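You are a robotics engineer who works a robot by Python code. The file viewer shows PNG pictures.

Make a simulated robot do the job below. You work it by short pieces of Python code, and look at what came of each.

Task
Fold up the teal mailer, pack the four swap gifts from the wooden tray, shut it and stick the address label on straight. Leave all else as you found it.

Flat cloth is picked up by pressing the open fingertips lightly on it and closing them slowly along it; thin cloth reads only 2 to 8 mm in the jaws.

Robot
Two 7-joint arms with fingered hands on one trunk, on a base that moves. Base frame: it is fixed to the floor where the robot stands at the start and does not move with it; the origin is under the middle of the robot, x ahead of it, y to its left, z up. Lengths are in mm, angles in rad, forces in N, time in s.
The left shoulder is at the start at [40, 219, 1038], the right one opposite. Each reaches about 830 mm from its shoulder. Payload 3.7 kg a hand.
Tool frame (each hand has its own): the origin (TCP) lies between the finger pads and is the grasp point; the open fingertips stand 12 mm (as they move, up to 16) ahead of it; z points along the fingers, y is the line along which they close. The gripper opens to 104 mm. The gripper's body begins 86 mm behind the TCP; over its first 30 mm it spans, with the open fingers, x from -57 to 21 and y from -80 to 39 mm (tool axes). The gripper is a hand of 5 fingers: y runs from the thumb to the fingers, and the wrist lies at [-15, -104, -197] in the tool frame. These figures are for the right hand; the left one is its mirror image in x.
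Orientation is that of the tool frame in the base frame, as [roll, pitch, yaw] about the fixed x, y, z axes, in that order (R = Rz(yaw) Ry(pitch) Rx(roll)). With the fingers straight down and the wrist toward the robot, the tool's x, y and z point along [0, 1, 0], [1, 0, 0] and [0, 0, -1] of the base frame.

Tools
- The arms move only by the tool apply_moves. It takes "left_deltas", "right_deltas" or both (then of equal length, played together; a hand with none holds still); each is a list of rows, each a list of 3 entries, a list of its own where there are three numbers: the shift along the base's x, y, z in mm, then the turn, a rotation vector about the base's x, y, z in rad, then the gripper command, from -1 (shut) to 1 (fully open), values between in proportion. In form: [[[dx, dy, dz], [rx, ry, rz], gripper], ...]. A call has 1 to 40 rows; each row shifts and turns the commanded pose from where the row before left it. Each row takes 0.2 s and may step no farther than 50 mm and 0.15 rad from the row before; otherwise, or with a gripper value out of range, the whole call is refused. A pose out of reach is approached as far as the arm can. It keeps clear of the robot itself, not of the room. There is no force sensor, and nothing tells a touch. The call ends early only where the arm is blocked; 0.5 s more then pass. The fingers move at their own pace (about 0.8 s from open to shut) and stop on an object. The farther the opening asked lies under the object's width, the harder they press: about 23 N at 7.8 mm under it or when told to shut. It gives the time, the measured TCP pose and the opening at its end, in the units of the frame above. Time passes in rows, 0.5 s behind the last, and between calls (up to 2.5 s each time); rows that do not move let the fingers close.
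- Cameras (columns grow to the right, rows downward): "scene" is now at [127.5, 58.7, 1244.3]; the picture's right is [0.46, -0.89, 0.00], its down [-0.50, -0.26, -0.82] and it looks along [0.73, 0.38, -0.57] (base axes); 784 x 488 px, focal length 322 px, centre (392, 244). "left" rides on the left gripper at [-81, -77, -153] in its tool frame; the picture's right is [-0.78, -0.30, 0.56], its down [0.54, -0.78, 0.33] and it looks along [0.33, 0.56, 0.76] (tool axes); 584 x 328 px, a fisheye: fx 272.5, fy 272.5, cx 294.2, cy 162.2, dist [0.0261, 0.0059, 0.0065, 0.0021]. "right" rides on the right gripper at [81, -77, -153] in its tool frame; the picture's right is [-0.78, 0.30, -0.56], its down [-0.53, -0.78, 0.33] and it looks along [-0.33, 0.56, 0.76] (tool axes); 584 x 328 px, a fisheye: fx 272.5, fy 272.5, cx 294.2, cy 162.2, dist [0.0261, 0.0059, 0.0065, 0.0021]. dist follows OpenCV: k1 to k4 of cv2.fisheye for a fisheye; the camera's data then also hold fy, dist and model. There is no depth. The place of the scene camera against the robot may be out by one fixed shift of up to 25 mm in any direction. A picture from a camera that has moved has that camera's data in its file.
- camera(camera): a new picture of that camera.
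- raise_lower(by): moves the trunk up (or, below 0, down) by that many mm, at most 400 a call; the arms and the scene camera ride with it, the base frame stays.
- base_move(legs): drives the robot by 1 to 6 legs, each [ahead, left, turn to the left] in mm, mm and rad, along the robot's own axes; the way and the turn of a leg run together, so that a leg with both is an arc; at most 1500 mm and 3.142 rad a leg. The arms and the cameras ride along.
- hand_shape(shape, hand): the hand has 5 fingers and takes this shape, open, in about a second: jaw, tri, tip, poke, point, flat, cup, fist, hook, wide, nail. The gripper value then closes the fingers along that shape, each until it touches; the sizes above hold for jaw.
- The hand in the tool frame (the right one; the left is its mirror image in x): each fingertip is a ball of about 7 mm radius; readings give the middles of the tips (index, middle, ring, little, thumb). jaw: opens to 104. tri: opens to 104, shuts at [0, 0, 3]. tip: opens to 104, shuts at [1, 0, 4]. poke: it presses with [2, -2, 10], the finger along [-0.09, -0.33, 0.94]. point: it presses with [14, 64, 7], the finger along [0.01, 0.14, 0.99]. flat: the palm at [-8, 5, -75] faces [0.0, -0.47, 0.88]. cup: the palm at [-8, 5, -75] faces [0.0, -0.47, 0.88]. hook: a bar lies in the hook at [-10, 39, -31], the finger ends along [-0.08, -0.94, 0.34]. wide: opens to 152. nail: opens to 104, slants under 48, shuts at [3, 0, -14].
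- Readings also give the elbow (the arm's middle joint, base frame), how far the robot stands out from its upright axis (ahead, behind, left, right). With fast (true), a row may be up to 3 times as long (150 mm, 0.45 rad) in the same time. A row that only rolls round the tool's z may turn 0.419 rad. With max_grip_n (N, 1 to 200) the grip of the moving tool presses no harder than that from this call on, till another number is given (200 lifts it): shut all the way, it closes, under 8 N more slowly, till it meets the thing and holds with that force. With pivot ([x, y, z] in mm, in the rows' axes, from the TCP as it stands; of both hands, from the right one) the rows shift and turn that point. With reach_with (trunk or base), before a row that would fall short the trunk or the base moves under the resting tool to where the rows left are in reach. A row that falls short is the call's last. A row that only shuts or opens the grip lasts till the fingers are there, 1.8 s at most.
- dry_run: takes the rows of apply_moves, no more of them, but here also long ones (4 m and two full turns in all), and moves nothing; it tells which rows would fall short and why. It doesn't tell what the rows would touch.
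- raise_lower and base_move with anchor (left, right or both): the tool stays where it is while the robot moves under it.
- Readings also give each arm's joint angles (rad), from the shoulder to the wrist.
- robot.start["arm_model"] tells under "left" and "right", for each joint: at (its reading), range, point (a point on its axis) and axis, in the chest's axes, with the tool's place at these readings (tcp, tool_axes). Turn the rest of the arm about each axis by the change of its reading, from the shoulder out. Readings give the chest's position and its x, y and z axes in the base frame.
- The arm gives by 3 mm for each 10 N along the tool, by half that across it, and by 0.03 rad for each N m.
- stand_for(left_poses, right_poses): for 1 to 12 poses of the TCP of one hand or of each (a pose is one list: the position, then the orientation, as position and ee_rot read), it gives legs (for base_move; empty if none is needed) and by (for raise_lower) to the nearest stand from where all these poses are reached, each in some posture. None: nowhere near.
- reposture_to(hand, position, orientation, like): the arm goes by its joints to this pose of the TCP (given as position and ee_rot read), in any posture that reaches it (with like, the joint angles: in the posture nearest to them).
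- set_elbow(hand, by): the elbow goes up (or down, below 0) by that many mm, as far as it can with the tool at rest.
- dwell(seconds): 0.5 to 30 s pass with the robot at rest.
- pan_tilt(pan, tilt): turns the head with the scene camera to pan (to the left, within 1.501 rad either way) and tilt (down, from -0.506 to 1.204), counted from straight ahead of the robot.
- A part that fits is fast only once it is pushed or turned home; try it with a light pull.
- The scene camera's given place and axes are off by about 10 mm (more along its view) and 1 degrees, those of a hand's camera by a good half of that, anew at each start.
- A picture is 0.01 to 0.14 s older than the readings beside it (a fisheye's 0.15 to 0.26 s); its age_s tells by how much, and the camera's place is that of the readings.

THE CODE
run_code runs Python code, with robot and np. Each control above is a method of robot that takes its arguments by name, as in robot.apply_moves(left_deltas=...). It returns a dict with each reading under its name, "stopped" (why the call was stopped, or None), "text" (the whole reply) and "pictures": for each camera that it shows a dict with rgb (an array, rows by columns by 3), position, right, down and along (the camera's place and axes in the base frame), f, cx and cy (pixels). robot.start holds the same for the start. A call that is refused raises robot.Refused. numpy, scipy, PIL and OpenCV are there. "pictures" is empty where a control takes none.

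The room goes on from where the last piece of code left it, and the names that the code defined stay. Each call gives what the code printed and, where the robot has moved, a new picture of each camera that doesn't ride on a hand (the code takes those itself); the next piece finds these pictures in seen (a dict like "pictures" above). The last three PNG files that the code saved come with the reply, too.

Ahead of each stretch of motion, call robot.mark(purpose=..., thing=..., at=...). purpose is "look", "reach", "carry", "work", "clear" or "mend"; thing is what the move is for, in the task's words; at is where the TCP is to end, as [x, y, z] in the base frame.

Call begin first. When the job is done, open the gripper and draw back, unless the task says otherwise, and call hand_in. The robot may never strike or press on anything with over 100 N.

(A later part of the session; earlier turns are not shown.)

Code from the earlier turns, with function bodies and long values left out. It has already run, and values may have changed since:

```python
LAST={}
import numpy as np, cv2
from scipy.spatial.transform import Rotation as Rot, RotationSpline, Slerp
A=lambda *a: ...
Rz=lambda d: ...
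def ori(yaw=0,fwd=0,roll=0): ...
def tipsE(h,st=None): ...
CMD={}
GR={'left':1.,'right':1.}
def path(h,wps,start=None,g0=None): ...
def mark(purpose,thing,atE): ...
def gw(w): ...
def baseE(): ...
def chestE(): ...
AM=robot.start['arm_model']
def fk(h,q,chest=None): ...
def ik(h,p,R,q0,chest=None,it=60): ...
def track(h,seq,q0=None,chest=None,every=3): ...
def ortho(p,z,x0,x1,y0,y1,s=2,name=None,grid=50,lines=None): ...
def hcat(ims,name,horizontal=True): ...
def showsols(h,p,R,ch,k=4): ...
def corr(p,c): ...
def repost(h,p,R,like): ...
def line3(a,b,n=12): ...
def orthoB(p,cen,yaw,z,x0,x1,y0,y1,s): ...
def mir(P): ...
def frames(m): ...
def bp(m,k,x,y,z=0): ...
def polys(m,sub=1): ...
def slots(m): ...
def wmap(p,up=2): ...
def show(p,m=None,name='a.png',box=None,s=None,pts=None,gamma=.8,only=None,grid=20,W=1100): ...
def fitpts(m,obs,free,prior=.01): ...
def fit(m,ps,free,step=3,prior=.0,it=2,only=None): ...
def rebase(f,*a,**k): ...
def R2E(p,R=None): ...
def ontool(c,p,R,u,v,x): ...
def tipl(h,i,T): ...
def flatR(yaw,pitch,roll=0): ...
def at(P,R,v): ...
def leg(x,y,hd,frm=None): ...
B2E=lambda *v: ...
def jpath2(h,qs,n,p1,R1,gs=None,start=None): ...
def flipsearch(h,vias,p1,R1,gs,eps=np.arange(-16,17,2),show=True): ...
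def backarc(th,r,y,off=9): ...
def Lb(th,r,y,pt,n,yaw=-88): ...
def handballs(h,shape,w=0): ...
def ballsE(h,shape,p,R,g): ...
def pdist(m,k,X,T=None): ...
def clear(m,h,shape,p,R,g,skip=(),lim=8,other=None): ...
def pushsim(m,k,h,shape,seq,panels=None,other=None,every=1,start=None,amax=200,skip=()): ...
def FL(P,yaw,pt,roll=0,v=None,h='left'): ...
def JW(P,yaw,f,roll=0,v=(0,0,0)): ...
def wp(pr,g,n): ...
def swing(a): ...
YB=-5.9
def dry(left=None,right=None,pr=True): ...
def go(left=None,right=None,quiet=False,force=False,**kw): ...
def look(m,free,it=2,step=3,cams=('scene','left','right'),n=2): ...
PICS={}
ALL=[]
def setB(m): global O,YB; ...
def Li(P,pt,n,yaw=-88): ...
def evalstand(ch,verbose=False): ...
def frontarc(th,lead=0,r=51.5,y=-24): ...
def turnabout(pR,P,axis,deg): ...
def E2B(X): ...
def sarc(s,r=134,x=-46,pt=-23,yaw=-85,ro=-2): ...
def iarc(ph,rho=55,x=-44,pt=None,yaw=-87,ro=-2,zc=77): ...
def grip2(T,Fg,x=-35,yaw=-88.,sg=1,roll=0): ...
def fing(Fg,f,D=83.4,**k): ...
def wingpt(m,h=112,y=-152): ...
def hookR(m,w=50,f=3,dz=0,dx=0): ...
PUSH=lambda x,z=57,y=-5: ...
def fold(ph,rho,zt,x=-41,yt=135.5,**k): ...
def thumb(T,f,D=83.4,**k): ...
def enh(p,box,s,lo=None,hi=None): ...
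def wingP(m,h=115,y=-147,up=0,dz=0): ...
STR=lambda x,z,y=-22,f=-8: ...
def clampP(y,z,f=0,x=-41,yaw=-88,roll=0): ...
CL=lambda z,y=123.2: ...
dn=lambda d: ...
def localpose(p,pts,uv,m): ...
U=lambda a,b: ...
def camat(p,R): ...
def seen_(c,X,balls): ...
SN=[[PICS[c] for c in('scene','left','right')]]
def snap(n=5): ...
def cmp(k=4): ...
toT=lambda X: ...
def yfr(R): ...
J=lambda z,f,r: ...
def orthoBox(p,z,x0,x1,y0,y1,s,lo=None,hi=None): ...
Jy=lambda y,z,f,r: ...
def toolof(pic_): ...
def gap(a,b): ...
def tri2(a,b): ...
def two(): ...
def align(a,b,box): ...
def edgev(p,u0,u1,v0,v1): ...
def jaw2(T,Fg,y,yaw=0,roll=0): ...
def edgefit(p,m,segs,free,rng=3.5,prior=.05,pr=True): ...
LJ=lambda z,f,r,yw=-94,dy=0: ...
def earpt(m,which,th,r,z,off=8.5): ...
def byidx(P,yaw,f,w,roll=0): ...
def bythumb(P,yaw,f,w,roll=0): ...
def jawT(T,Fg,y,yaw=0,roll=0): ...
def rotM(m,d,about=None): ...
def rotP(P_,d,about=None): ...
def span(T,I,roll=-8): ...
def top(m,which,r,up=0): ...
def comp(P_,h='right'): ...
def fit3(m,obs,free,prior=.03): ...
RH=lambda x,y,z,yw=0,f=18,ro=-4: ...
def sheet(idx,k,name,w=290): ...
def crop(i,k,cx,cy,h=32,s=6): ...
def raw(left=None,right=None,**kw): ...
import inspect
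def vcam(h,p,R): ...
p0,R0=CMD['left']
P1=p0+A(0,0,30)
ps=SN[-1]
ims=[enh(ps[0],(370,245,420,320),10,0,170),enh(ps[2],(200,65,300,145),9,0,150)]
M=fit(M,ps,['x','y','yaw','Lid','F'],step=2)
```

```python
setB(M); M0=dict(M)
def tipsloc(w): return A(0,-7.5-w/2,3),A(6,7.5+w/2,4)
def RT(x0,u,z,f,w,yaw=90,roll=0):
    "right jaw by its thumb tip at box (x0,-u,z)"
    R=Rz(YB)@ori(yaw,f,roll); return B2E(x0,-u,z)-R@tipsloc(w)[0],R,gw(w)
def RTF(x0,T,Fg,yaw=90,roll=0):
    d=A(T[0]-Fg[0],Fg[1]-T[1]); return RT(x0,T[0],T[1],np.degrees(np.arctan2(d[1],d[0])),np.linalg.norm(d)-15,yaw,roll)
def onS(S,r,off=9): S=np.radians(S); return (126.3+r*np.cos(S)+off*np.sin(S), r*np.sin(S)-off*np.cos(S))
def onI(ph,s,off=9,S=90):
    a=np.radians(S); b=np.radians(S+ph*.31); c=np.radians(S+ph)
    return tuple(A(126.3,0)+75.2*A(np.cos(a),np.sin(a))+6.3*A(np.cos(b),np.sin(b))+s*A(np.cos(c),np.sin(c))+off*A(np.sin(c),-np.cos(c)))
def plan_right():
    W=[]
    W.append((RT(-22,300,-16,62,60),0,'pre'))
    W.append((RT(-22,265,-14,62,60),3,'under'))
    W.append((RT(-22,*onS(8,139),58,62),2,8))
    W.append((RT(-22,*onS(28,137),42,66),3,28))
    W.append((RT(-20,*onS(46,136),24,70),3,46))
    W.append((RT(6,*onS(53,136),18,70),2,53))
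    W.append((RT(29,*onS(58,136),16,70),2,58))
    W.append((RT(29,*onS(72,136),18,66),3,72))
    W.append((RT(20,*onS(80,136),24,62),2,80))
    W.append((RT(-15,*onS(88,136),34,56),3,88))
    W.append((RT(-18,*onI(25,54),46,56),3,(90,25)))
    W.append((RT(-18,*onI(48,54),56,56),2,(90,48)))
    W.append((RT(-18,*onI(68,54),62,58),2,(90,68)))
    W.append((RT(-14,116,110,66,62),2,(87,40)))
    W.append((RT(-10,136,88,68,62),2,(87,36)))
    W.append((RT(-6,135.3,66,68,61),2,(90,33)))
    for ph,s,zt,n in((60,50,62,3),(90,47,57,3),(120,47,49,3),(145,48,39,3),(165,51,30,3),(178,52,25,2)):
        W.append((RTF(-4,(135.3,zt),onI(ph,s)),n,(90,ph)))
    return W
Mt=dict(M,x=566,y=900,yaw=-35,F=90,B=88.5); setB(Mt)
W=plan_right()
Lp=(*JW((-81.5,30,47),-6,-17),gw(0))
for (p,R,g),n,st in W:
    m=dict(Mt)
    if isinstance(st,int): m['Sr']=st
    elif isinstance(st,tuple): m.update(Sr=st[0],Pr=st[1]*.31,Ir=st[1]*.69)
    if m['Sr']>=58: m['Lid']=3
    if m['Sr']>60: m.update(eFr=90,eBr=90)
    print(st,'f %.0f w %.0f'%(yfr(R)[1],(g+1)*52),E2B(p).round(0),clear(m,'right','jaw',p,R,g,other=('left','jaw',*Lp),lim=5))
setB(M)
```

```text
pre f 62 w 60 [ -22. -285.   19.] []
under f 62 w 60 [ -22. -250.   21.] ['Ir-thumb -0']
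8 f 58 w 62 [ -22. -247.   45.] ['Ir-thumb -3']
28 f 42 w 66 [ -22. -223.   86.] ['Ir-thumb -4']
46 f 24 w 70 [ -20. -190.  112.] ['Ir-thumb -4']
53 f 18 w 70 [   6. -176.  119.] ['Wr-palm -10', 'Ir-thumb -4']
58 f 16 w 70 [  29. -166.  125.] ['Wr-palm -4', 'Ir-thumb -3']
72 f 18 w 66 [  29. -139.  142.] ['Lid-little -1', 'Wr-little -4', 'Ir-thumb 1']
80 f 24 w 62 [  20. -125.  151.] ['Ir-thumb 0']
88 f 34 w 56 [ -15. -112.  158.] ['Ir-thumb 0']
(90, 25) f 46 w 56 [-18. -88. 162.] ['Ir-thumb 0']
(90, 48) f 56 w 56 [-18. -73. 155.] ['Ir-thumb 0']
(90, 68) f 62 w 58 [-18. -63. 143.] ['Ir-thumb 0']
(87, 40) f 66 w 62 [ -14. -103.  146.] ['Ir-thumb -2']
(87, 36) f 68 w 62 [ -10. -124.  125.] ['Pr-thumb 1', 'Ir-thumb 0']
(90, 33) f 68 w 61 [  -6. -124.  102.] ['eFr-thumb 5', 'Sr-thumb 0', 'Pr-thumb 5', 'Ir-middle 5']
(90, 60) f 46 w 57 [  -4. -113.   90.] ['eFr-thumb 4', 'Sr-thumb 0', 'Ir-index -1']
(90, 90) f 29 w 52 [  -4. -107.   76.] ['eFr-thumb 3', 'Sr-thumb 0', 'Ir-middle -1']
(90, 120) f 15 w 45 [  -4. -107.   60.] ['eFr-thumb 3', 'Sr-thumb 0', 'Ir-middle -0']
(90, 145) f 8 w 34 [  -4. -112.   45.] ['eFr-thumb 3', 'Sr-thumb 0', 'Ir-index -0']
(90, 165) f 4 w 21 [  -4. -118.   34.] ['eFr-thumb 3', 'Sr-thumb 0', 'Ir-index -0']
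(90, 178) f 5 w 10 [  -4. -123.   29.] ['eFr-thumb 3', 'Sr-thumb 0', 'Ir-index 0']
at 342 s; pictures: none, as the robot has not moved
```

```python
def plan_right():
    W=[]
    W.append((RT(-22,300,-17,64,60),0,'pre'))
    W.append((RT(-22,265,-15,64,60),3,'under'))
    W.append((RT(-22,*onS(8,139),62,62),2,8))
    W.append((RT(-22,*onS(28,138),52,66),3,28))
    W.append((RT(-22,*onS(46,137),36,70),3,46))
    W.append((RT(-4,*onS(53,137),29,70),2,53))
    W.append((RT(30,*onS(58,136),26,70),3,58))
    W.append((RT(30,*onS(72,136),20,66),3,72))
    W.append((RT(20,*onS(80,136),24,62),2,80))
    W.append((RT(-15,*onS(88,136),34,56),3,88))
    W.append((RT(-18,*onI(25,54),46,56),3,(90,25)))
    W.append((RT(-18,*onI(48,54),56,56),2,(90,48)))
    W.append((RT(-18,*onI(68,54),62,58),2,(90,68)))
    W.append((RT(-14,116,110,66,62),2,(87,40)))
    W.append((RT(-10,136,88,68,62),2,(87,36)))
    W.append((RT(-6,135.3,66,68,61),2,(90,33)))
    for ph,s,zt,n in((60,50,62,3),(90,47,57,3),(120,47,49,3),(145,48,39,3),(165,51,30,3),(178,52,25,2)):
        W.append((RTF(-4,(135.3,zt),onI(ph,s)),n,(90,ph)))
    return W
c0,Q0=chestE(); b0=baseE(); print(c0,b0,Q0.round(3))
coff=Rz(-b0[2])@(c0-A(b0[0],b0[1],0)); Qoff=Rz(-b0[2])@Q0
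def chest_at(x,y,hd,z=None):
    c=A(x,y,0)+Rz(hd)@coff
    if z: c[2]=z
    return c,Rz(hd)@Qoff
LO,HI=np.array(AM['right']['range']).T; LOl,HIl=np.array(AM['left']['range']).T
def chain(h,poses,q0,ch):
    lo,hi=np.array(AM[h]['range']).T; q=np.array(q0); Qs=[]; em=0
    for p,R in poses:
        q,e=ik(h,p,R,q,ch,it=40); Qs.append(q); em=max(em,e)
    Qs=np.array(Qs); m=np.minimum(Qs-lo,hi-Qs); m[:,3]=np.minimum(Qs[:,3]-.35,hi[3]-Qs[:,3])
    return Qs,em,m.min(),m.min(0).argmin()+1
import time; t0=time.time()
qR=LAST['right_joint angles']; qLf=[1.0,0.22,-1.43,2.08,0.01,-1.5,1.15]
res=[]
for psi,cx in((-25,545),(-35,575),(-45,600)):
  Mt=dict(M,x=cx,y=900,yaw=psi,F=90,B=88.5); setB(Mt)
  PR=[w[0][:2] for w in plan_right()]; PR=[PR[i] for i in(0,3,4,7,9,12,15,17,19,21)]
  PLs=[JW((-81.5,30,47),-6,-17),JW((-85,-111,82),0,25.6,5),JW((-85,-111,62),0,25.6,5)]
  for bx in(0,70):
    for by in(850,950,1050):
      for hd in(-20,0,20):
        ch=chest_at(bx,by,hd)
        Qs,e,m,j=chain('right',PR,qR,ch); Ql,el,ml,jl=chain('left',PLs,qLf,ch)
        res.append((psi,bx,by,hd,round(e,3),round(m,2),j,round(el,3),round(ml,2),jl,np.abs(Qs[:,5]).min().round(2),np.abs(np.diff(Qs,axis=0)).max().round(2)))
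setB(M)
for r in sorted(res,key=lambda r:-min(r[5],r[8])+10*(r[4]+r[7]))[:22]: print([float(v) for v in r])
print(time.time()-t0)
```

```text
[  67.2 1065.9 1170.5] [  63.7 1063.4  -18.2] [[ 1.   0.3  0. ]
 [-0.3  1.  -0. ]
 [-0.  -0.   1. ]]
[-45.0, 0.0, 950.0, -20.0, 0.0, 0.27, 5.0, 0.001, 0.18, 4.0, 0.01, 1.36]
[-25.0, 0.0, 950.0, -20.0, 0.001, 0.16, 5.0, 0.0, 0.18, 6.0, 0.72, 0.64]
[-35.0, 0.0, 950.0, -20.0, 0.001, 0.16, 5.0, 0.001, 0.18, 4.0, 0.44, 0.9]
[-35.0, 0.0, 1050.0, -20.0, 0.001, 0.09, 5.0, 0.0, 0.45, 6.0, 0.67, 0.69]
[-45.0, 0.0, 1050.0, -20.0, 0.001, 0.09, 5.0, 0.001, 0.41, 4.0, 0.39, 0.92]
[-25.0, 0.0, 850.0, 0.0, 0.0, 0.02, 5.0, 0.0, 0.22, 4.0, 0.19, 1.13]
[-35.0, 70.0, 950.0, -20.0, 0.001, 0.08, 5.0, 0.001, 0.04, 4.0, 0.28, 1.11]
[-45.0, 70.0, 1050.0, -20.0, 0.0, 0.02, 5.0, 0.0, 0.26, 4.0, 0.25, 1.1]
[-25.0, 0.0, 950.0, 0.0, 0.001, 0.02, 5.0, 0.0, 0.42, 6.0, 0.56, 0.81]
[-25.0, 0.0, 1050.0, 0.0, 0.001, 0.02, 5.0, 0.0, 0.22, 2.0, 0.77, 0.85]
[-35.0, 0.0, 1050.0, 0.0, 0.001, 0.02, 5.0, 0.0, 0.39, 2.0, 0.61, 0.9]
[-35.0, 70.0, 1050.0, -20.0, 0.001, 0.02, 5.0, 0.0, 0.22, 6.0, 0.52, 0.87]
[-45.0, 0.0, 850.0, -20.0, 0.0, 0.02, 5.0, 0.001, 0.06, 4.0, 0.01, 1.35]
[-25.0, 70.0, 850.0, 0.0, 0.001, 0.02, 5.0, 0.001, 0.05, 4.0, 0.1, 1.22]
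[-25.0, 70.0, 950.0, -20.0, 0.001, 0.07, 5.0, 0.001, 0.02, 6.0, 0.57, 0.74]
[-35.0, 0.0, 950.0, 0.0, 0.001, 0.02, 5.0, 0.001, 0.44, 4.0, 0.33, 1.14]
[-25.0, 70.0, 1050.0, -20.0, 0.001, 0.05, 5.0, 0.01, 0.02, 6.0, 0.76, 0.72]
[-25.0, 0.0, 1050.0, -20.0, 0.001, -0.15, 4.0, 0.0, 0.21, 6.0, 0.95, 0.9]
[-45.0, 70.0, 950.0, -20.0, 0.001, 0.04, 3.0, 0.054, 0.02, 4.0, 0.05, 1.63]
[-35.0, 70.0, 1050.0, 20.0, 0.063, 0.02, 2.0, 0.0, 0.06, 2.0, 0.3, 0.88]
[-25.0, 0.0, 850.0, -20.0, 0.0, 0.24, 5.0, 0.085, 0.02, 4.0, 0.51, 0.86]
[-35.0, 0.0, 850.0, -20.0, 0.001, 0.33, 5.0, 0.084, 0.02, 4.0, 0.07, 1.28]
9.613839864730835
at 342 s; pictures: none, as the robot has not moved
```

```python
res=[]; qR2=[1.13,0.86,-1.3,1.65,-1.38,0.89,2.45]
for psi,cx in((-28,555),(-35,575),(-45,600),(-52,615)):
 for cy in(860,920,980):
  Mt=dict(M,x=cx,y=cy,yaw=psi,F=90,B=88.5); setB(Mt)
  PR=[w[0][:2] for w in plan_right()]; PR=[PR[i] for i in(0,3,4,7,9,12,15,17,19,21)]
  PLs=[JW((-81.5,30,47),-6,-17),JW((-85,-111,82),0,25.6,5),JW((-85,-111,62),0,25.6,5)]
  for z in(1170,):
        ch=chest_at(*b0,z)
        Qs,e,m,j=chain('right',PR,qR,ch); Q2,e2,m2,j2=chain('right',PR,qR2,ch); Ql,el,ml,jl=chain('left',PLs,qLf,ch)
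        print(psi,cx,cy,z,'| R1 e%.3f m%.2f j%d q6min %.2f'%(e,m,j,np.abs(Qs[:,5]).min()),'| R2 e%.3f m%.2f j%d q6min %.2f'%(e2,m2,j2,np.abs(Q2[:,5]).min()),'| L e%.3f m%.2f j%d'%(el,ml,jl),Ql[0].round(2).tolist())
setB(M)
```

```text
-28 555 860 1170 | R1 e0.001 m0.02 j5 q6min 0.78 | R2 e0.001 m0.20 j6 q6min 0.97 | L e0.000 m0.17 j6 [1.08, 0.28, -1.14, 1.73, 0.84, -1.7, 0.93]
-28 555 920 1170 | R1 e0.001 m0.02 j5 q6min 0.58 | R2 e0.001 m0.47 j6 q6min 0.81 | L e0.000 m0.10 j6 [1.05, 0.46, -1.12, 1.91, 0.89, -1.69, 0.93]
-28 555 980 1170 | R1 e0.001 m0.03 j5 q6min 0.53 | R2 e0.001 m0.41 j7 q6min 0.66 | L e0.000 m0.06 j6 [1.02, 0.66, -1.09, 2.05, 0.95, -1.64, 0.9]
-35 575 860 1170 | R1 e0.001 m0.02 j5 q6min 0.63 | R2 e0.001 m0.49 j6 q6min 0.79 | L e0.000 m0.31 j6 [1.15, 0.33, -1.18, 1.65, 0.93, -1.58, 0.76]
-35 575 920 1170 | R1 e0.001 m0.02 j5 q6min 0.51 | R2 e0.001 m0.41 j7 q6min 0.63 | L e0.000 m0.26 j6 [1.12, 0.51, -1.16, 1.82, 0.98, -1.57, 0.75]
-35 575 980 1170 | R1 e0.001 m0.03 j5 q6min 0.37 | R2 e0.001 m0.17 j7 q6min 0.46 | L e0.000 m0.16 j4 [1.09, 0.71, -1.15, 1.95, 1.04, -1.52, 0.71]
-45 600 860 1170 | R1 e0.001 m0.02 j5 q6min 0.46 | R2 e0.001 m0.30 j7 q6min 0.53 | L e0.000 m0.46 j4 [1.23, 0.36, -1.25, 1.51, 1.07, -1.43, 0.49]
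-45 600 920 1170 | R1 e0.000 m0.02 j5 q6min 0.22 | R2 e0.001 m0.03 j7 q6min 0.32 | L e0.000 m0.27 j4 [1.21, 0.55, -1.24, 1.67, 1.12, -1.42, 0.47]
-45 600 980 1170 | R1 e0.001 m0.10 j5 q6min 0.06 | R2 e0.001 m0.02 j7 q6min 0.06 | L e0.000 m0.11 j4 [1.19, 0.73, -1.23, 1.79, 1.17, -1.38, 0.42]
-52 615 860 1170 | R1 e0.001 m0.02 j5 q6min 0.22 | R2 e0.001 m0.02 j7 q6min 0.28 | L e0.001 m0.42 j4 [1.29, 0.37, -1.29, 1.4, 1.18, -1.35, 0.28]
-52 615 920 1170 | R1 e0.001 m0.11 j5 q6min 0.01 | R2 e0.126 m0.02 j3 q6min 0.01 | L e0.000 m0.25 j4 [1.27, 0.55, -1.29, 1.56, 1.22, -1.34, 0.26]
-52 615 980 1170 | R1 e0.171 m0.02 j3 q6min 0.04 | R2 e0.001 m0.06 j3 q6min 0.03 | L e0.000 m0.11 j4 [1.25, 0.73, -1.28, 1.68, 1.27, -1.32, 0.21]
at 342 s; pictures: none, as the robot has not moved
```

```python
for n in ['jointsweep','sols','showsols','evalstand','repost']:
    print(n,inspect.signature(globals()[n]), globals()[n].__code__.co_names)
def sweep(h,q0,q1,m,g,n=10,other=None,lim=25):
    for t in np.linspace(0,1,n+1):
        q=A(q0)+(A(q1)-A(q0))*t; p,R,pts,_=fk(h,q)
        print('%.1f'%t,p.round(0),'elb',pts[3].round(0),clear(m,h,'jaw',p,R,g,lim=lim,other=other))
setB(M)
pL,RL=CMD['left']
X1=(pL+A(0,0,22)+Rz(YB)@A(-6,-3,0),RL); X2=(pL+A(0,0,50)+Rz(YB)@A(-32,0,0),Rz(6)@RL); X3=(pL+A(0,0,95)+Rz(YB)@A(-85,15,0),Rz(14)@RL)
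sL=path('left',[(*X1,gw(22),2),(*X2,gw(26),2),(*X3,gw(34),3)])
for s in sL: print(E2B(s[0]).round(0),clear(M,'left','jaw',*s,lim=6))
qL=track('left',sL)
for yw,f in((-6,-17),(-12,-10),(-15,-5),(-12,0)):
    for z in(47,110):
        q,e=ik('left',*JW((-83,30,z),yw,f),qLf); print(yw,f,z,q.round(2).tolist(),round(e,3))
```

```text
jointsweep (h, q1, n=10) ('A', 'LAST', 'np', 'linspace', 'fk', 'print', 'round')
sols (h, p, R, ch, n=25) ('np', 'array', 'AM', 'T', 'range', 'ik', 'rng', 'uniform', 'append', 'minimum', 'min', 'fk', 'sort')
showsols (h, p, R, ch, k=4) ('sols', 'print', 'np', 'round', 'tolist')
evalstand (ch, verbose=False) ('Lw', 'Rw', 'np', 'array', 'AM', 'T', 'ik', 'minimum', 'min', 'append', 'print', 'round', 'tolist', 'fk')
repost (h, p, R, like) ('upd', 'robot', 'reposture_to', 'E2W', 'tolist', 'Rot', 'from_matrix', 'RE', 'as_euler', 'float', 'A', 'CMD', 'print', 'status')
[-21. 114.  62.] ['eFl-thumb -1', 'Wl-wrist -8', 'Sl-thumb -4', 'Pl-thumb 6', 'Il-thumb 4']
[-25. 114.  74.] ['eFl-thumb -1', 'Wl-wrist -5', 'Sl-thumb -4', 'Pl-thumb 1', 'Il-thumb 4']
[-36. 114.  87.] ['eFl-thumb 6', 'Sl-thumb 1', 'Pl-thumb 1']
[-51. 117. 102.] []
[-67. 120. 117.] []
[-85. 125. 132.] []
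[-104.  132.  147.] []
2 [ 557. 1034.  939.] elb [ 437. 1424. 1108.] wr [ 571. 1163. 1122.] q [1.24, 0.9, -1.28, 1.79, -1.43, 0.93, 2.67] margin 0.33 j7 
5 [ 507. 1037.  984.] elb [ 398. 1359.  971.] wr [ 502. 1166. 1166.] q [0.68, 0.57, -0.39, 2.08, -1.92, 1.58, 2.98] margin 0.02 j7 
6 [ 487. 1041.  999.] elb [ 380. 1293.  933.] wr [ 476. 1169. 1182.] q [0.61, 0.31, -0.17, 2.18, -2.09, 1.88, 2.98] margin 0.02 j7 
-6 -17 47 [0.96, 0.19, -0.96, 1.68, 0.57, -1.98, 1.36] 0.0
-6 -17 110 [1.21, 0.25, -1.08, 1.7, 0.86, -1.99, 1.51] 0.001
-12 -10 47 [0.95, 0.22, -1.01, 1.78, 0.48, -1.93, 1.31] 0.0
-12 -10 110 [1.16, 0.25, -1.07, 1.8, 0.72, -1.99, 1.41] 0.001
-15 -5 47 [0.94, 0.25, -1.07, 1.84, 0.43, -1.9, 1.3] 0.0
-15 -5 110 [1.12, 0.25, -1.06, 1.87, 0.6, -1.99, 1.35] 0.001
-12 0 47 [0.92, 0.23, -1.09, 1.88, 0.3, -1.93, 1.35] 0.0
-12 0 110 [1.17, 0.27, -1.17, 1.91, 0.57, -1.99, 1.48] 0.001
at 342 s; pictures: none, as the robot has not moved
```

```python
print(robot.start['text'][:1500] if 'text' in robot.start else robot.start.keys())
for z in(1170,1240,1300):
    print('chest',z); ch=chest_at(*b0,z)
    showsols('left',*JW((-83,30,105),-9,-10),ch,3)
    Mt=dict(M,x=575,y=860,yaw=-35); setB(Mt)
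    PR=[w[0][:2] for w in plan_right()]; PR=[PR[i] for i in(0,3,4,7,9,12,15,17,19,21)]
    PLs=[JW((-81.5,30,47),-6,-17),JW((-85,-111,82),0,25.6,5),JW((-85,-111,62),0,25.6,5)]
    Q2,e2,m2,j2=chain('right',PR,qR2,ch); Ql,el,ml,jl=chain('left',PLs,qLf,ch)
    print('R2 e%.3f m%.2f j%d'%(e2,m2,j2),Q2[[0,5,9]].round(2).tolist(),'L e%.3f m%.2f j%d'%(el,ml,jl),Ql.round(2).tolist())
    setB(M)
```

```text
time_s: 0.0
left_position: [297.5, 419.6, 1099.6]
left_ee_rot: [-3.141, 0.004, 1.573]
left_gripper_width: 103.6
left_shape: jaw
left_fingertips: [[-6.2, 58.3, 3.8], [11.2, 58.8, 3.9], [28.3, 59.5, 0.3], [42.8, 57.0, -19.1], [0.3, -58.8, 2.0]]
left_joint angles: [0.838, 1.923, -0.061, 1.97, 1.944, -1.562, 0.354]
left_elbow: [-25.8, 516.6, 1125.1]
right_position: [360.4, 14.2, 1050.0]
right_ee_rot: [-3.138, 0.0, 1.571]
right_gripper_width: 103.5
right_shape: jaw
right_fingertips: [[6.5, 58.8, 2.6], [-11.4, 58.4, 4.0], [-28.0, 59.7, 0.3], [-42.9, 56.7, -19.0], [-0.3, -58.9, 2.1]]
right_joint angles: [2.255, 0.305, -1.482, 1.974, -1.497, 1.648, -1.468]
right_elbow: [279.0, -296.1, 1233.8]
trunk travel left (down, up): [-275.0, 196.0]
robot x, y, heading: [-1.9, -2.1, -0.004]
stands out: [436.0, 410.0, 592.0, 349.0]
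chest position: [0.2, 2.2, 1037.2]
chest axes: [[1.0, 0.0, 0.0], [0.0, 1.0, -0.0019], [0.0, 0.0019, 1.0]]
head pan, tilt: [0.482, 0.6]
chest 1170
  0.56 [1.78, 0.32, -1.82, 1.79, -1.88, 1.45, -1.32] [ 484. 1244. 1230.]
  0.54 [1.77, 0.32, -1.8, 1.79, -1.89, 1.47, -1.32] [ 485. 1245. 1226.]
  0.27 [1.48, 0.34, -1.47, 1.79, 1.03, -1.73, 1.7] [ 489. 1249. 1145.]
R2 e0.001 m0.49 j6 [[0.42, 0.94, -0.7, 0.99, -0.17, 1.51, 1.1], [0.63, 0.77, -0.7, 1.55, -0.48, 0.8, 1.52], [1.22, 0.86, -1.38, 1.57, -1.32, 0.9, 2.38]] L e0.000 m0.31 j6 [[1.15, 0.33, -1.18, 1.65, 0.93, -1.58, 0.76], [1.08, 0.05, -1.53, 1.95, 0.01, -1.7, 1.34], [1.06, 0.06, -1.56, 1.92, -0.03, -1.67, 1.37]]
chest 1240
  0.62 [1.69, 0.28, -1.95, 1.76, -1.99, 1.34, -1.24] [ 487. 1232. 1271.]
  0.30 [1.27, 0.33, -1.45, 1.76, 0.83, -1.7, 1.67] [ 477. 1251. 1153.]
  0.19 [1.11, 0.3, -1.25, 1.76, 0.67, -1.82, 1.54] [ 461. 1245. 1108.]
R2 e0.001 m0.21 j4 [[0.52, 0.73, -0.74, 0.56, -0.28, 1.74, 0.99], [0.56, 0.69, -0.72, 1.39, -0.45, 0.9, 1.34], [1.13, 0.81, -1.45, 1.47, -1.29, 0.79, 2.25]] L e0.000 m0.43 j6 [[1.07, 0.33, -1.28, 1.59, 0.85, -1.42, 0.76], [0.93, 0.07, -1.59, 1.84, -0.16, -1.57, 1.37], [0.9, 0.08, -1.62, 1.8, -0.2, -1.54, 1.4]]
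chest 1300
  0.64 [1.48, 0.29, -1.88, 1.7, -2.18, 1.36, -1.25] [ 487. 1234. 1266.]
  0.63 [1.52, 0.27, -1.94, 1.7, -2.15, 1.33, -1.23] [ 488. 1229. 1278.]
  0.46 [1.25, 0.33, -1.6, 1.7, -2.36, 1.55, -1.41] [ 474. 1249. 1203.]
R2 e0.321 m-0.18 j4 [[0.6, 0.56, -0.62, 0.17, -0.51, 1.88, 0.86], [0.48, 0.55, -0.61, 1.2, -0.57, 1.05, 1.27], [0.93, 0.73, -1.3, 1.33, -1.36, 0.79, 2.13]] L e0.000 m0.48 j2 [[1.0, 0.32, -1.36, 1.49, 0.8, -1.28, 0.75], [0.8, 0.08, -1.61, 1.71, -0.3, -1.44, 1.4], [0.78, 0.08, -1.63, 1.66, -0.33, -1.4, 1.44]]
at 342 s; pictures: none, as the robot has not moved
```

```python
X1=(pL+A(0,0,22)+Rz(YB)@A(-6,1,0),RL); X2=(pL+A(0,0,52)+Rz(YB)@A(-28,4,0),RL); X3=(pL+A(0,0,95)+Rz(YB)@A(-70,22,0),RL)
sL=path('left',[(*X1,gw(24),2),(*X2,gw(30),2),(*X3,gw(36),2)])
qL=track('left',sL)
PLa=JW((-86,30,125),-9,-8)
qLa,e=ik('left',*PLa,[1.48,0.34,-1.47,1.79,1.03,-1.73,1.7]); print(qLa.round(2),e)
Mt=dict(M,x=575,y=860,yaw=-35); setB(Mt); PRa=RT(-22,335,30,60,60); setB(M)
qRa,e=ik('right',*PRa[:2],[0.42,0.94,-0.7,0.99,-0.17,1.51,1.1]); print(PRa[0],qRa.round(2),e)
print('right'); sweep('right',LAST['right_joint angles'],qRa,M,gw(40))
print('left'); sweep('left',qL,qLa,M,gw(36))
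print('left alt'); qLb,e=ik('left',*PLa,[1.78,0.32,-1.82,1.79,-1.88,1.45,-1.32]); print(qLb.round(2)); sweep('left',qL,qLb,M,gw(36))
```

```text
2 [ 558. 1039.  940.] elb [ 437. 1423. 1106.] wr [ 579. 1166. 1122.] q [1.23, 0.9, -1.27, 1.76, -1.37, 0.97, 2.58] margin 0.42 j7 
5 [ 500. 1050.  999.] elb [ 424. 1450. 1133.] wr [ 521. 1177. 1182.] q [1.33, 1.01, -1.24, 2.02, -1.38, 1.01, 2.8] margin 0.20 j7 
[ 1.5  0.3 -1.5  1.8  1.  -1.8  1.7] 6.77124560002797e-06
[374.1 611.4 916. ] [ 0.4  1.1 -0.7  1.1 -0.1  1.5  1.2] 0.0008722698112618442
right
0.0 [509. 861. 980.] elb [ 189.  570. 1113.] []
0.1 [568. 817. 985.] elb [ 175.  566. 1097.] []
0.2 [610. 762. 996.] elb [ 160.  564. 1082.] []
0.3 [ 631.  706. 1010.] elb [ 144.  562. 1069.] []
0.4 [ 632.  658. 1024.] elb [ 127.  560. 1058.] []
0.5 [ 617.  624. 1033.] elb [ 109.  559. 1049.] []
0.6 [ 589.  605. 1033.] elb [  92.  558. 1042.] []
0.7 [ 551.  600. 1020.] elb [  74.  557. 1037.] []
0.8 [503. 604. 994.] elb [  56.  557. 1034.] []
0.9 [445. 610. 957.] elb [  39.  556. 1034.] []
1.0 [374. 612. 916.] elb [  23.  556. 1035.] []
left
0.0 [ 500. 1050.  999.] elb [ 424. 1450. 1133.] []
0.1 [ 476.  978. 1052.] elb [ 437. 1432. 1133.] []
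0.2 [ 469.  925. 1114.] elb [ 448. 1413. 1133.] []
0.3 [ 485.  889. 1168.] elb [ 458. 1394. 1134.] []
0.4 [ 518.  865. 1202.] elb [ 467. 1374. 1135.] []
0.5 [ 559.  850. 1205.] elb [ 474. 1353. 1138.] []
0.6 [ 594.  843. 1178.] elb [ 480. 1333. 1141.] ['T-little 24']
0.7 [ 611.  846. 1127.] elb [ 485. 1311. 1144.] ['T-index -8']
0.8 [ 603.  863. 1066.] elb [ 488. 1290. 1148.] ['Lid-little -7', 'T-little -9']
0.9 [ 570.  896. 1010.] elb [ 489. 1268. 1153.] []
1.0 [521. 943. 977.] elb [ 489. 1246. 1158.] []
left alt
[ 1.8  0.3 -1.8  1.8 -1.9  1.5 -1.3]
0.0 [ 500. 1050.  999.] elb [ 424. 1450. 1133.] []
0.1 [ 515. 1041.  988.] elb [ 438. 1431. 1138.] []
0.2 [ 530. 1027.  984.] elb [ 450. 1412. 1144.] []
0.3 [ 542. 1008.  985.] elb [ 461. 1391. 1152.] []
0.4 [548. 986. 988.] elb [ 470. 1371. 1162.] []
0.5 [547. 963. 991.] elb [ 477. 1350. 1173.] []
0.6 [540. 944. 991.] elb [ 482. 1328. 1186.] ['T-camera -7']
0.7 [530. 932. 988.] elb [ 485. 1307. 1199.] ['T-camera 11']
0.8 [522. 927. 983.] elb [ 486. 1286. 1213.] []
0.9 [517. 932. 978.] elb [ 485. 1265. 1228.] []
1.0 [521. 943. 977.] elb [ 482. 1244. 1243.] []
at 342 s; pictures: none, as the robot has not moved
```

```python
def minclear(m,h,p,R,g):
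    X,r,part=ballsE(h,'jaw',p,R,g); T=frames(m)
    return min(min((pdist(m,k,X,T)[0]-r).min() for k in('Lid','T','Wl','Wr','F','Sl','B')),(X[:,2]-r).min()-850)
out=[]
for X3b in ((-70,22,95),(-110,50,95)):
  X3=(pL+A(0,0,X3b[2])+Rz(YB)@A(X3b[0],X3b[1],0),RL); qL,_=ik('left',*X3,LAST['left_joint angles'])
  for P in((-130,60,130),(-150,100,130),(-130,120,130),(-170,60,130)):
    for yw,f in((-15,0),(-35,5),(-30,20),(-50,10)):
        pa=JW(P,yw,f); q1,e=ik('left',*pa,[1.48,0.34,-1.47,1.79,1.03,-1.73,1.7])
        Ps=[fk('left',qL+(q1-qL)*t)[:2] for t in np.linspace(0,1,13)]
        mc=min(minclear(M,'left',*s,gw(36)) for s in Ps); Lp_=sum(np.linalg.norm(a[0]-b[0]) for a,b in zip(Ps,Ps[1:]))
        out.append((round(mc),round(Lp_),X3b,P,yw,f,round(e,3),q1.round(2).tolist(),round(qL[6],2)))
for o in sorted(out,key=lambda o:-o[0])[:14]: print(o)
```

```text
(71, 575, (-110, 50, 95), (-170, 60, 130), -30, 20, np.float64(0.0), [1.58, 0.31, -1.75, 2.41, 0.54, -1.9, 1.96], np.float64(2.88))
(67, 650, (-110, 50, 95), (-170, 60, 130), -15, 0, np.float64(0.0), [1.56, 0.29, -1.53, 2.18, 1.0, -1.91, 1.99], np.float64(2.88))
(67, 536, (-110, 50, 95), (-170, 60, 130), -50, 10, np.float64(0.0), [1.5, 0.55, -1.56, 2.4, 0.69, -1.5, 1.46], np.float64(2.88))
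(66, 593, (-110, 50, 95), (-170, 60, 130), -35, 5, np.float64(0.0), [1.53, 0.41, -1.54, 2.31, 0.82, -1.72, 1.69], np.float64(2.88))
(58, 550, (-70, 22, 95), (-150, 100, 130), -30, 20, np.float64(0.045), [1.55, 0.49, -1.74, 2.49, 0.48, -1.86, 1.89], np.float64(2.8))
(58, 645, (-70, 22, 95), (-170, 60, 130), -15, 0, np.float64(0.0), [1.56, 0.29, -1.53, 2.18, 1.0, -1.91, 1.99], np.float64(2.8))
(58, 588, (-70, 22, 95), (-170, 60, 130), -35, 5, np.float64(0.0), [1.53, 0.41, -1.54, 2.31, 0.82, -1.72, 1.69], np.float64(2.8))
(58, 570, (-70, 22, 95), (-170, 60, 130), -30, 20, np.float64(0.0), [1.58, 0.31, -1.75, 2.41, 0.54, -1.9, 1.96], np.float64(2.8))
(58, 530, (-70, 22, 95), (-170, 60, 130), -50, 10, np.float64(0.0), [1.5, 0.55, -1.56, 2.4, 0.69, -1.5, 1.46], np.float64(2.8))
(58, 558, (-110, 50, 95), (-150, 100, 130), -30, 20, np.float64(0.045), [1.55, 0.49, -1.74, 2.49, 0.48, -1.86, 1.89], np.float64(2.88))
(57, 511, (-70, 22, 95), (-150, 100, 130), -50, 10, np.float64(0.0), [1.48, 0.74, -1.54, 2.47, 0.7, -1.42, 1.38], np.float64(2.8))
(57, 519, (-110, 50, 95), (-150, 100, 130), -50, 10, np.float64(0.0), [1.48, 0.74, -1.54, 2.47, 0.7, -1.42, 1.38], np.float64(2.88))
(55, 634, (-70, 22, 95), (-150, 100, 130), -15, 0, np.float64(0.0), [1.55, 0.44, -1.52, 2.29, 0.99, -1.89, 1.94], np.float64(2.8))
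(55, 574, (-70, 22, 95), (-150, 100, 130), -35, 5, np.float64(0.001), [1.52, 0.59, -1.53, 2.41, 0.82, -1.68, 1.62], np.float64(2.8))
at 342 s; pictures: none, as the robot has not moved
```

```python
X3=(pL+A(0,0,95)+Rz(YB)@A(-70,22,0),RL)
sL=path('left',[(*X1,gw(24),2),(*X2,gw(30),2),(*X3,gw(36),2)])
mark('clear','teal mailer',X3[0]); go(left=sL)
mark('reach','teal mailer (right flap)',PRa[0]); repost('right',PRa[0],PRa[1],qRa)
pa=JW((-165,60,130),-35,5); q1,e=ik('left',*pa,[1.53,0.41,-1.54,2.31,0.82,-1.72,1.69])
qn=LAST['left_joint angles']; mc=min(minclear(M,'left',*fk('left',A(qn)+(q1-A(qn))*t)[:2],gw(36)) for t in np.linspace(0,1,13)); print('clearance',mc)
assert mc>35
mark('reach','teal mailer (front wall)',B2E(-81.5,30,47)); repost('left',*pa,q1)
M=look(M,['x','y','yaw','Lid','F','B'],step=2); setB(M)
show(PICS['scene'],M,'a.png'); show(PICS['left'],M,'b.png'); show(PICS['right'],None,'c.png')
```

```text
left at [ 498.2 1052.8  999.5] err [-2.   3.   0.5] rot err [ 0.  -0.   0.2] w 36.3 elbow [ 421. 1453. 1133.] q [1.32, 1.01, -1.22, 2.04, -1.39, 1.02, 2.82]
None
right at [373.2 611.3 916.4] err [-0.8 -0.2  0.4] rot err [0.1 0.  0. ] w 39.8 elbow [  23.  557. 1039.] q [0.42, 1.11, -0.7, 1.13, -0.12, 1.47, 1.18]
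clearance 59.71189816139733
None
left at [438.2 960.4 982.3] err [0.4 0.1 0.3] rot err [ 0.   0.1 -0.2] w 36.7 elbow [ 486. 1280. 1149.] q [1.49, 0.43, -1.51, 2.31, 0.8, -1.73, 1.65]
{'x': 611.0, 'y': 928.0, 'yaw': 8.5, 'Lid': 22.3, 'F': 87.9, 'B': 88.0}
a.png box (314, 109, 599, 335) s 3.9
b.png box (31, 0, 429, 272) s 2.8
c.png box (0, 0, 584, 328) s 1.9
at 353 s; pictures: scene, a.png, b.png, c.png
```

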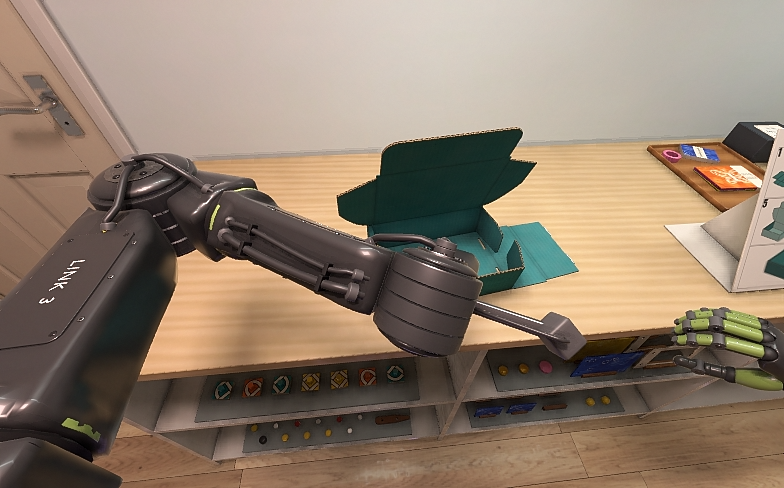

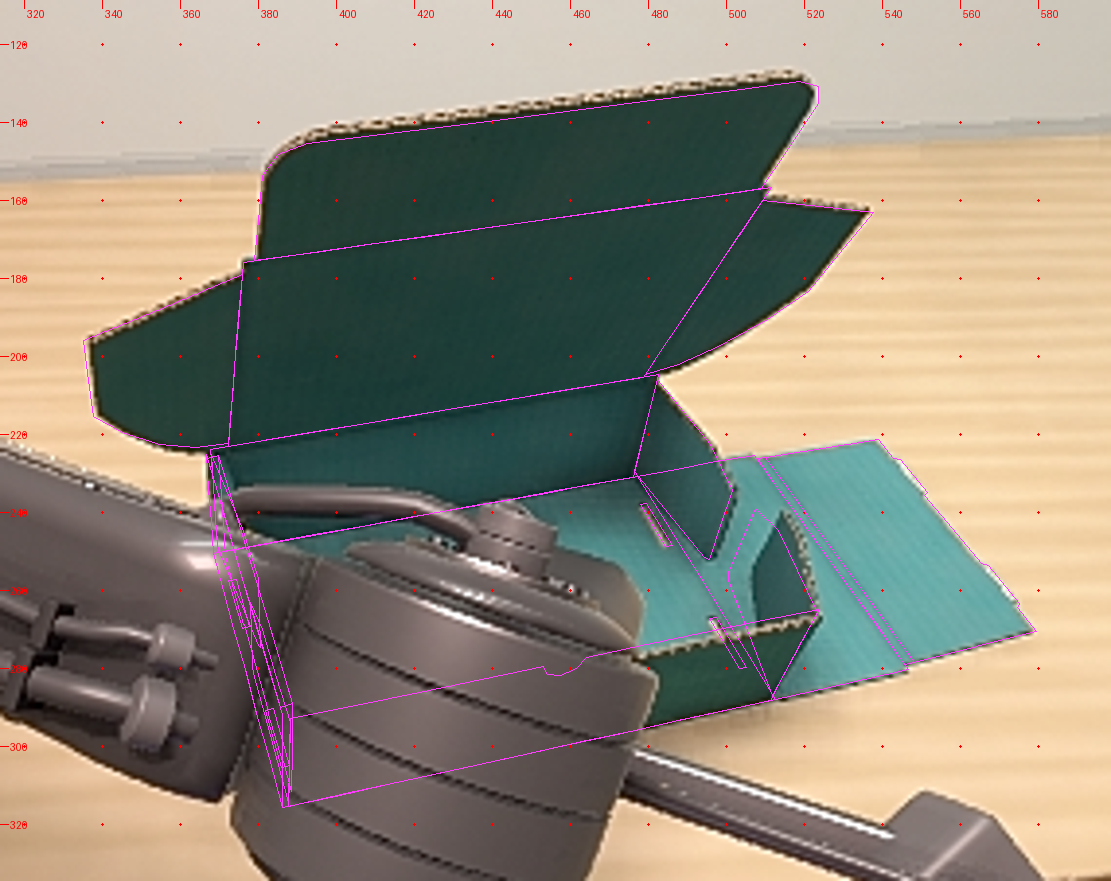

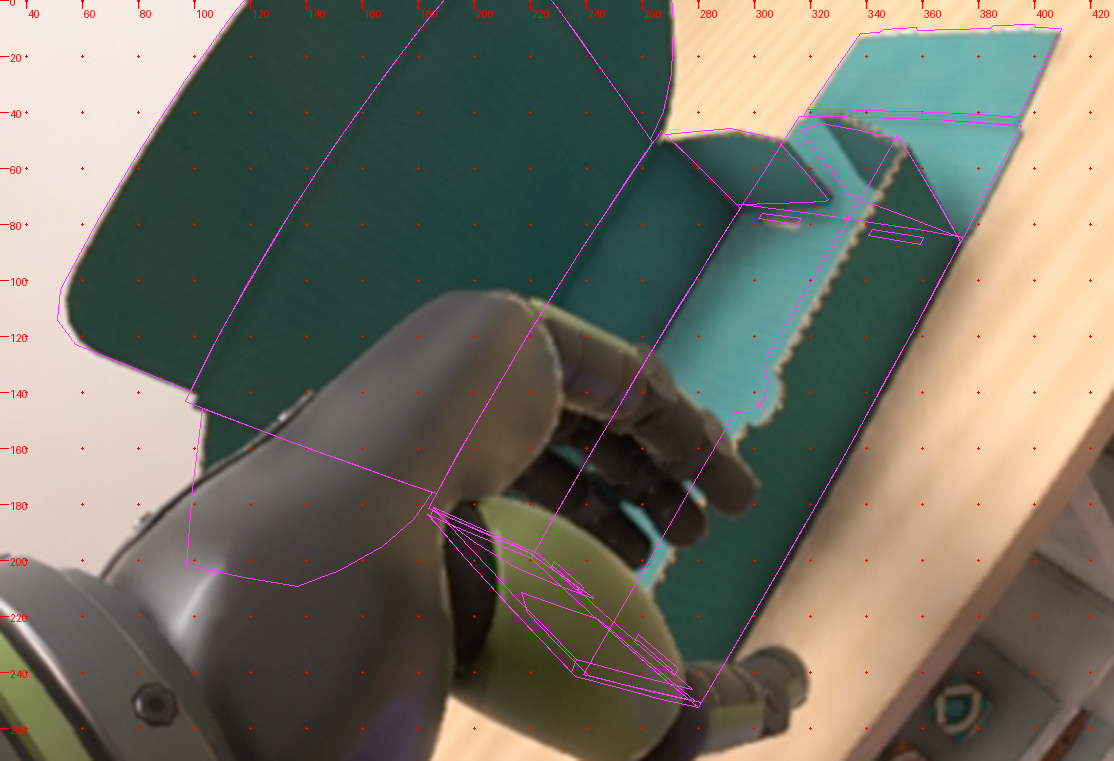

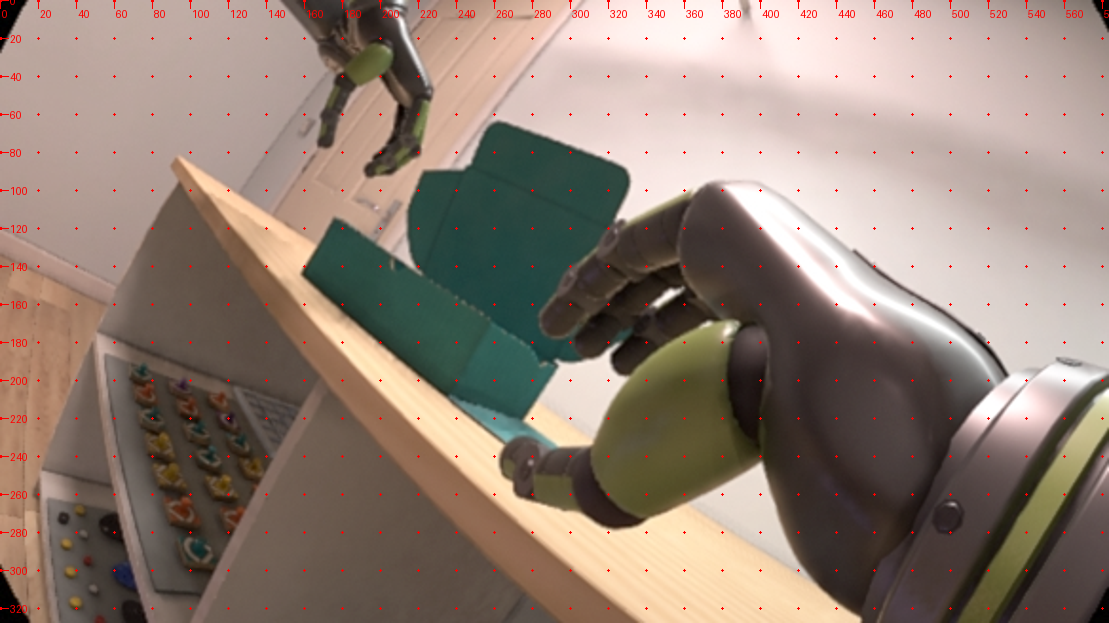

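```python
pl,pr,psn=PICS['left'],PICS['right'],PICS['scene']
M=fitpts(M,[(pl,'eFr',-139,-200.5,325,41.5),(psn,'eFr',-139,-200.5,515.5,241),(psn,'eFr',-85.5,-197,508,262),(pl,'F',-156.5,-123.5,354,53),(psn,'F',-156.5,-123.5,524,267)],['eFr','F'])
xw=-82.5-47*np.tan(np.radians(90-M['F']))
Pup=JW((xw-3,30,100),-10,-8); Pn=JW((xw,30,47),-7,-13)
sL=path('left',[(*JW((-115,42,118),-20,-3),gw(36),3),(*Pup,gw(34),2),(*Pn,gw(30),4)])
for s in sL: print(E2B(s[0]).round(0),clear(M,'left','jaw',*s,lim=8))
track('left',sL); dry(left=sL)
```

```text
{'eFr': 69.1, 'F': 86.9} res [-1.3 -2.9 -0.2 -1.8 -0.6 -4.7 -1.7 -4.7  0.1 -1.6]
[-148.   53.  128.] []
[-131.   47.  123.] []
[-115.   42.  118.] []
[-98.  35. 110.] []
[-88.  30. 100.] []
[-87.  30.  89.] []
[-86.  30.  76.] []
[-85.  30.  62.] []
[-85.  30.  47.] []
2 [491. 953. 970.] elb [ 487. 1265. 1146.] wr [ 402.  986. 1172.] q [1.47, 0.4, -1.47, 2.03, 0.92, -1.74, 1.65] margin 0.27 j6 
5 [521. 945. 941.] elb [ 485. 1251. 1129.] wr [ 450.  961. 1152.] q [1.42, 0.35, -1.46, 1.82, 0.96, -1.73, 1.69] margin 0.28 j6 
8 [522. 945. 899.] elb [ 481. 1251. 1106.] wr [ 465.  959. 1115.] q [1.34, 0.35, -1.48, 1.75, 0.94, -1.67, 1.69] margin 0.34 j6 
dry: ['every row is in reach']
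at 353 s; pictures: scene
```

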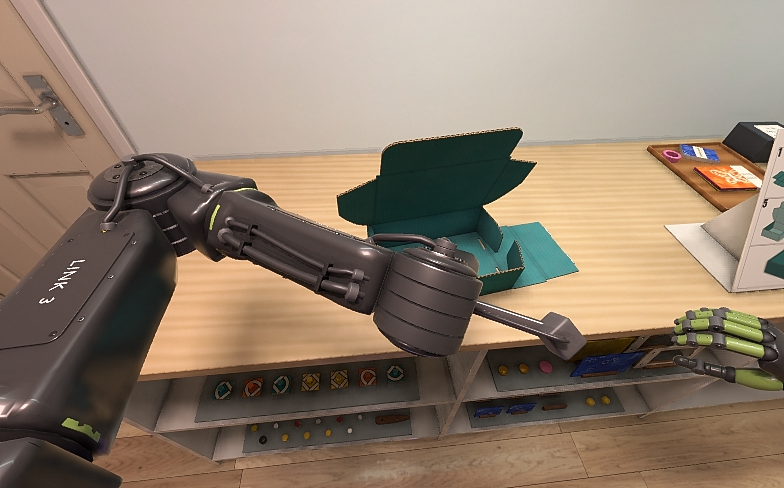

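```python
mark('reach','teal mailer (front wall)',Pn[0])
go(left=sL+[(*Pn,-1.)])
Mt=dict(M,x=575,y=860,yaw=-35); setB(Mt); Pe=JW((-83.5,30,47.5),-7,-16); setB(M)
print(Pn[0],Pe[0])
mid=((Pn[0]+Pe[0])/2+A(0,0,.8),Slerp([0,1],Rot.from_matrix([Pn[1],Pe[1]]))(.5).as_matrix())
sL=path('left',[(*mid,-1.,6),(*Pe,-1.,6)])
mark('carry','teal mailer',Pe[0]); go(left=sL)
M=look(dict(Mt,eFr=70),['x','y','yaw','Lid','F'],step=4); setB(M)
show(PICS['scene'],M,'a.png'); show(PICS['left'],M,'b.png'); show(PICS['right'],M,'c.png')
```

```text
left at [522.7 944.8 898.7] err [ 0.3 -0.3 -0.3] rot err [ 0.4 -0.6 -0.3] w 2.6 elbow [ 481. 1252. 1107.] q [1.35, 0.34, -1.48, 1.75, 0.95, -1.68, 1.7]
[522.5 945.1 899. ] [523.8 932.5 899.5]
left at [523.5 931.3 900. ] err [-0.4 -1.2  0.5] rot err [ 0.2 -0.5  0.2] w 2.7 elbow [ 485. 1269. 1112.] q [1.37, 0.39, -1.48, 1.69, 1.09, -1.37, 0.89]
{'x': 597.0, 'y': 882.4, 'yaw': -14.2, 'Lid': 22.3, 'F': 69.5}
a.png box (352, 113, 639, 343) s 3.8
b.png box (0, 0, 476, 328) s 2.3
c.png box (153, 52, 378, 307) s 3.5
at 361 s; pictures: scene, a.png, b.png, c.png
```

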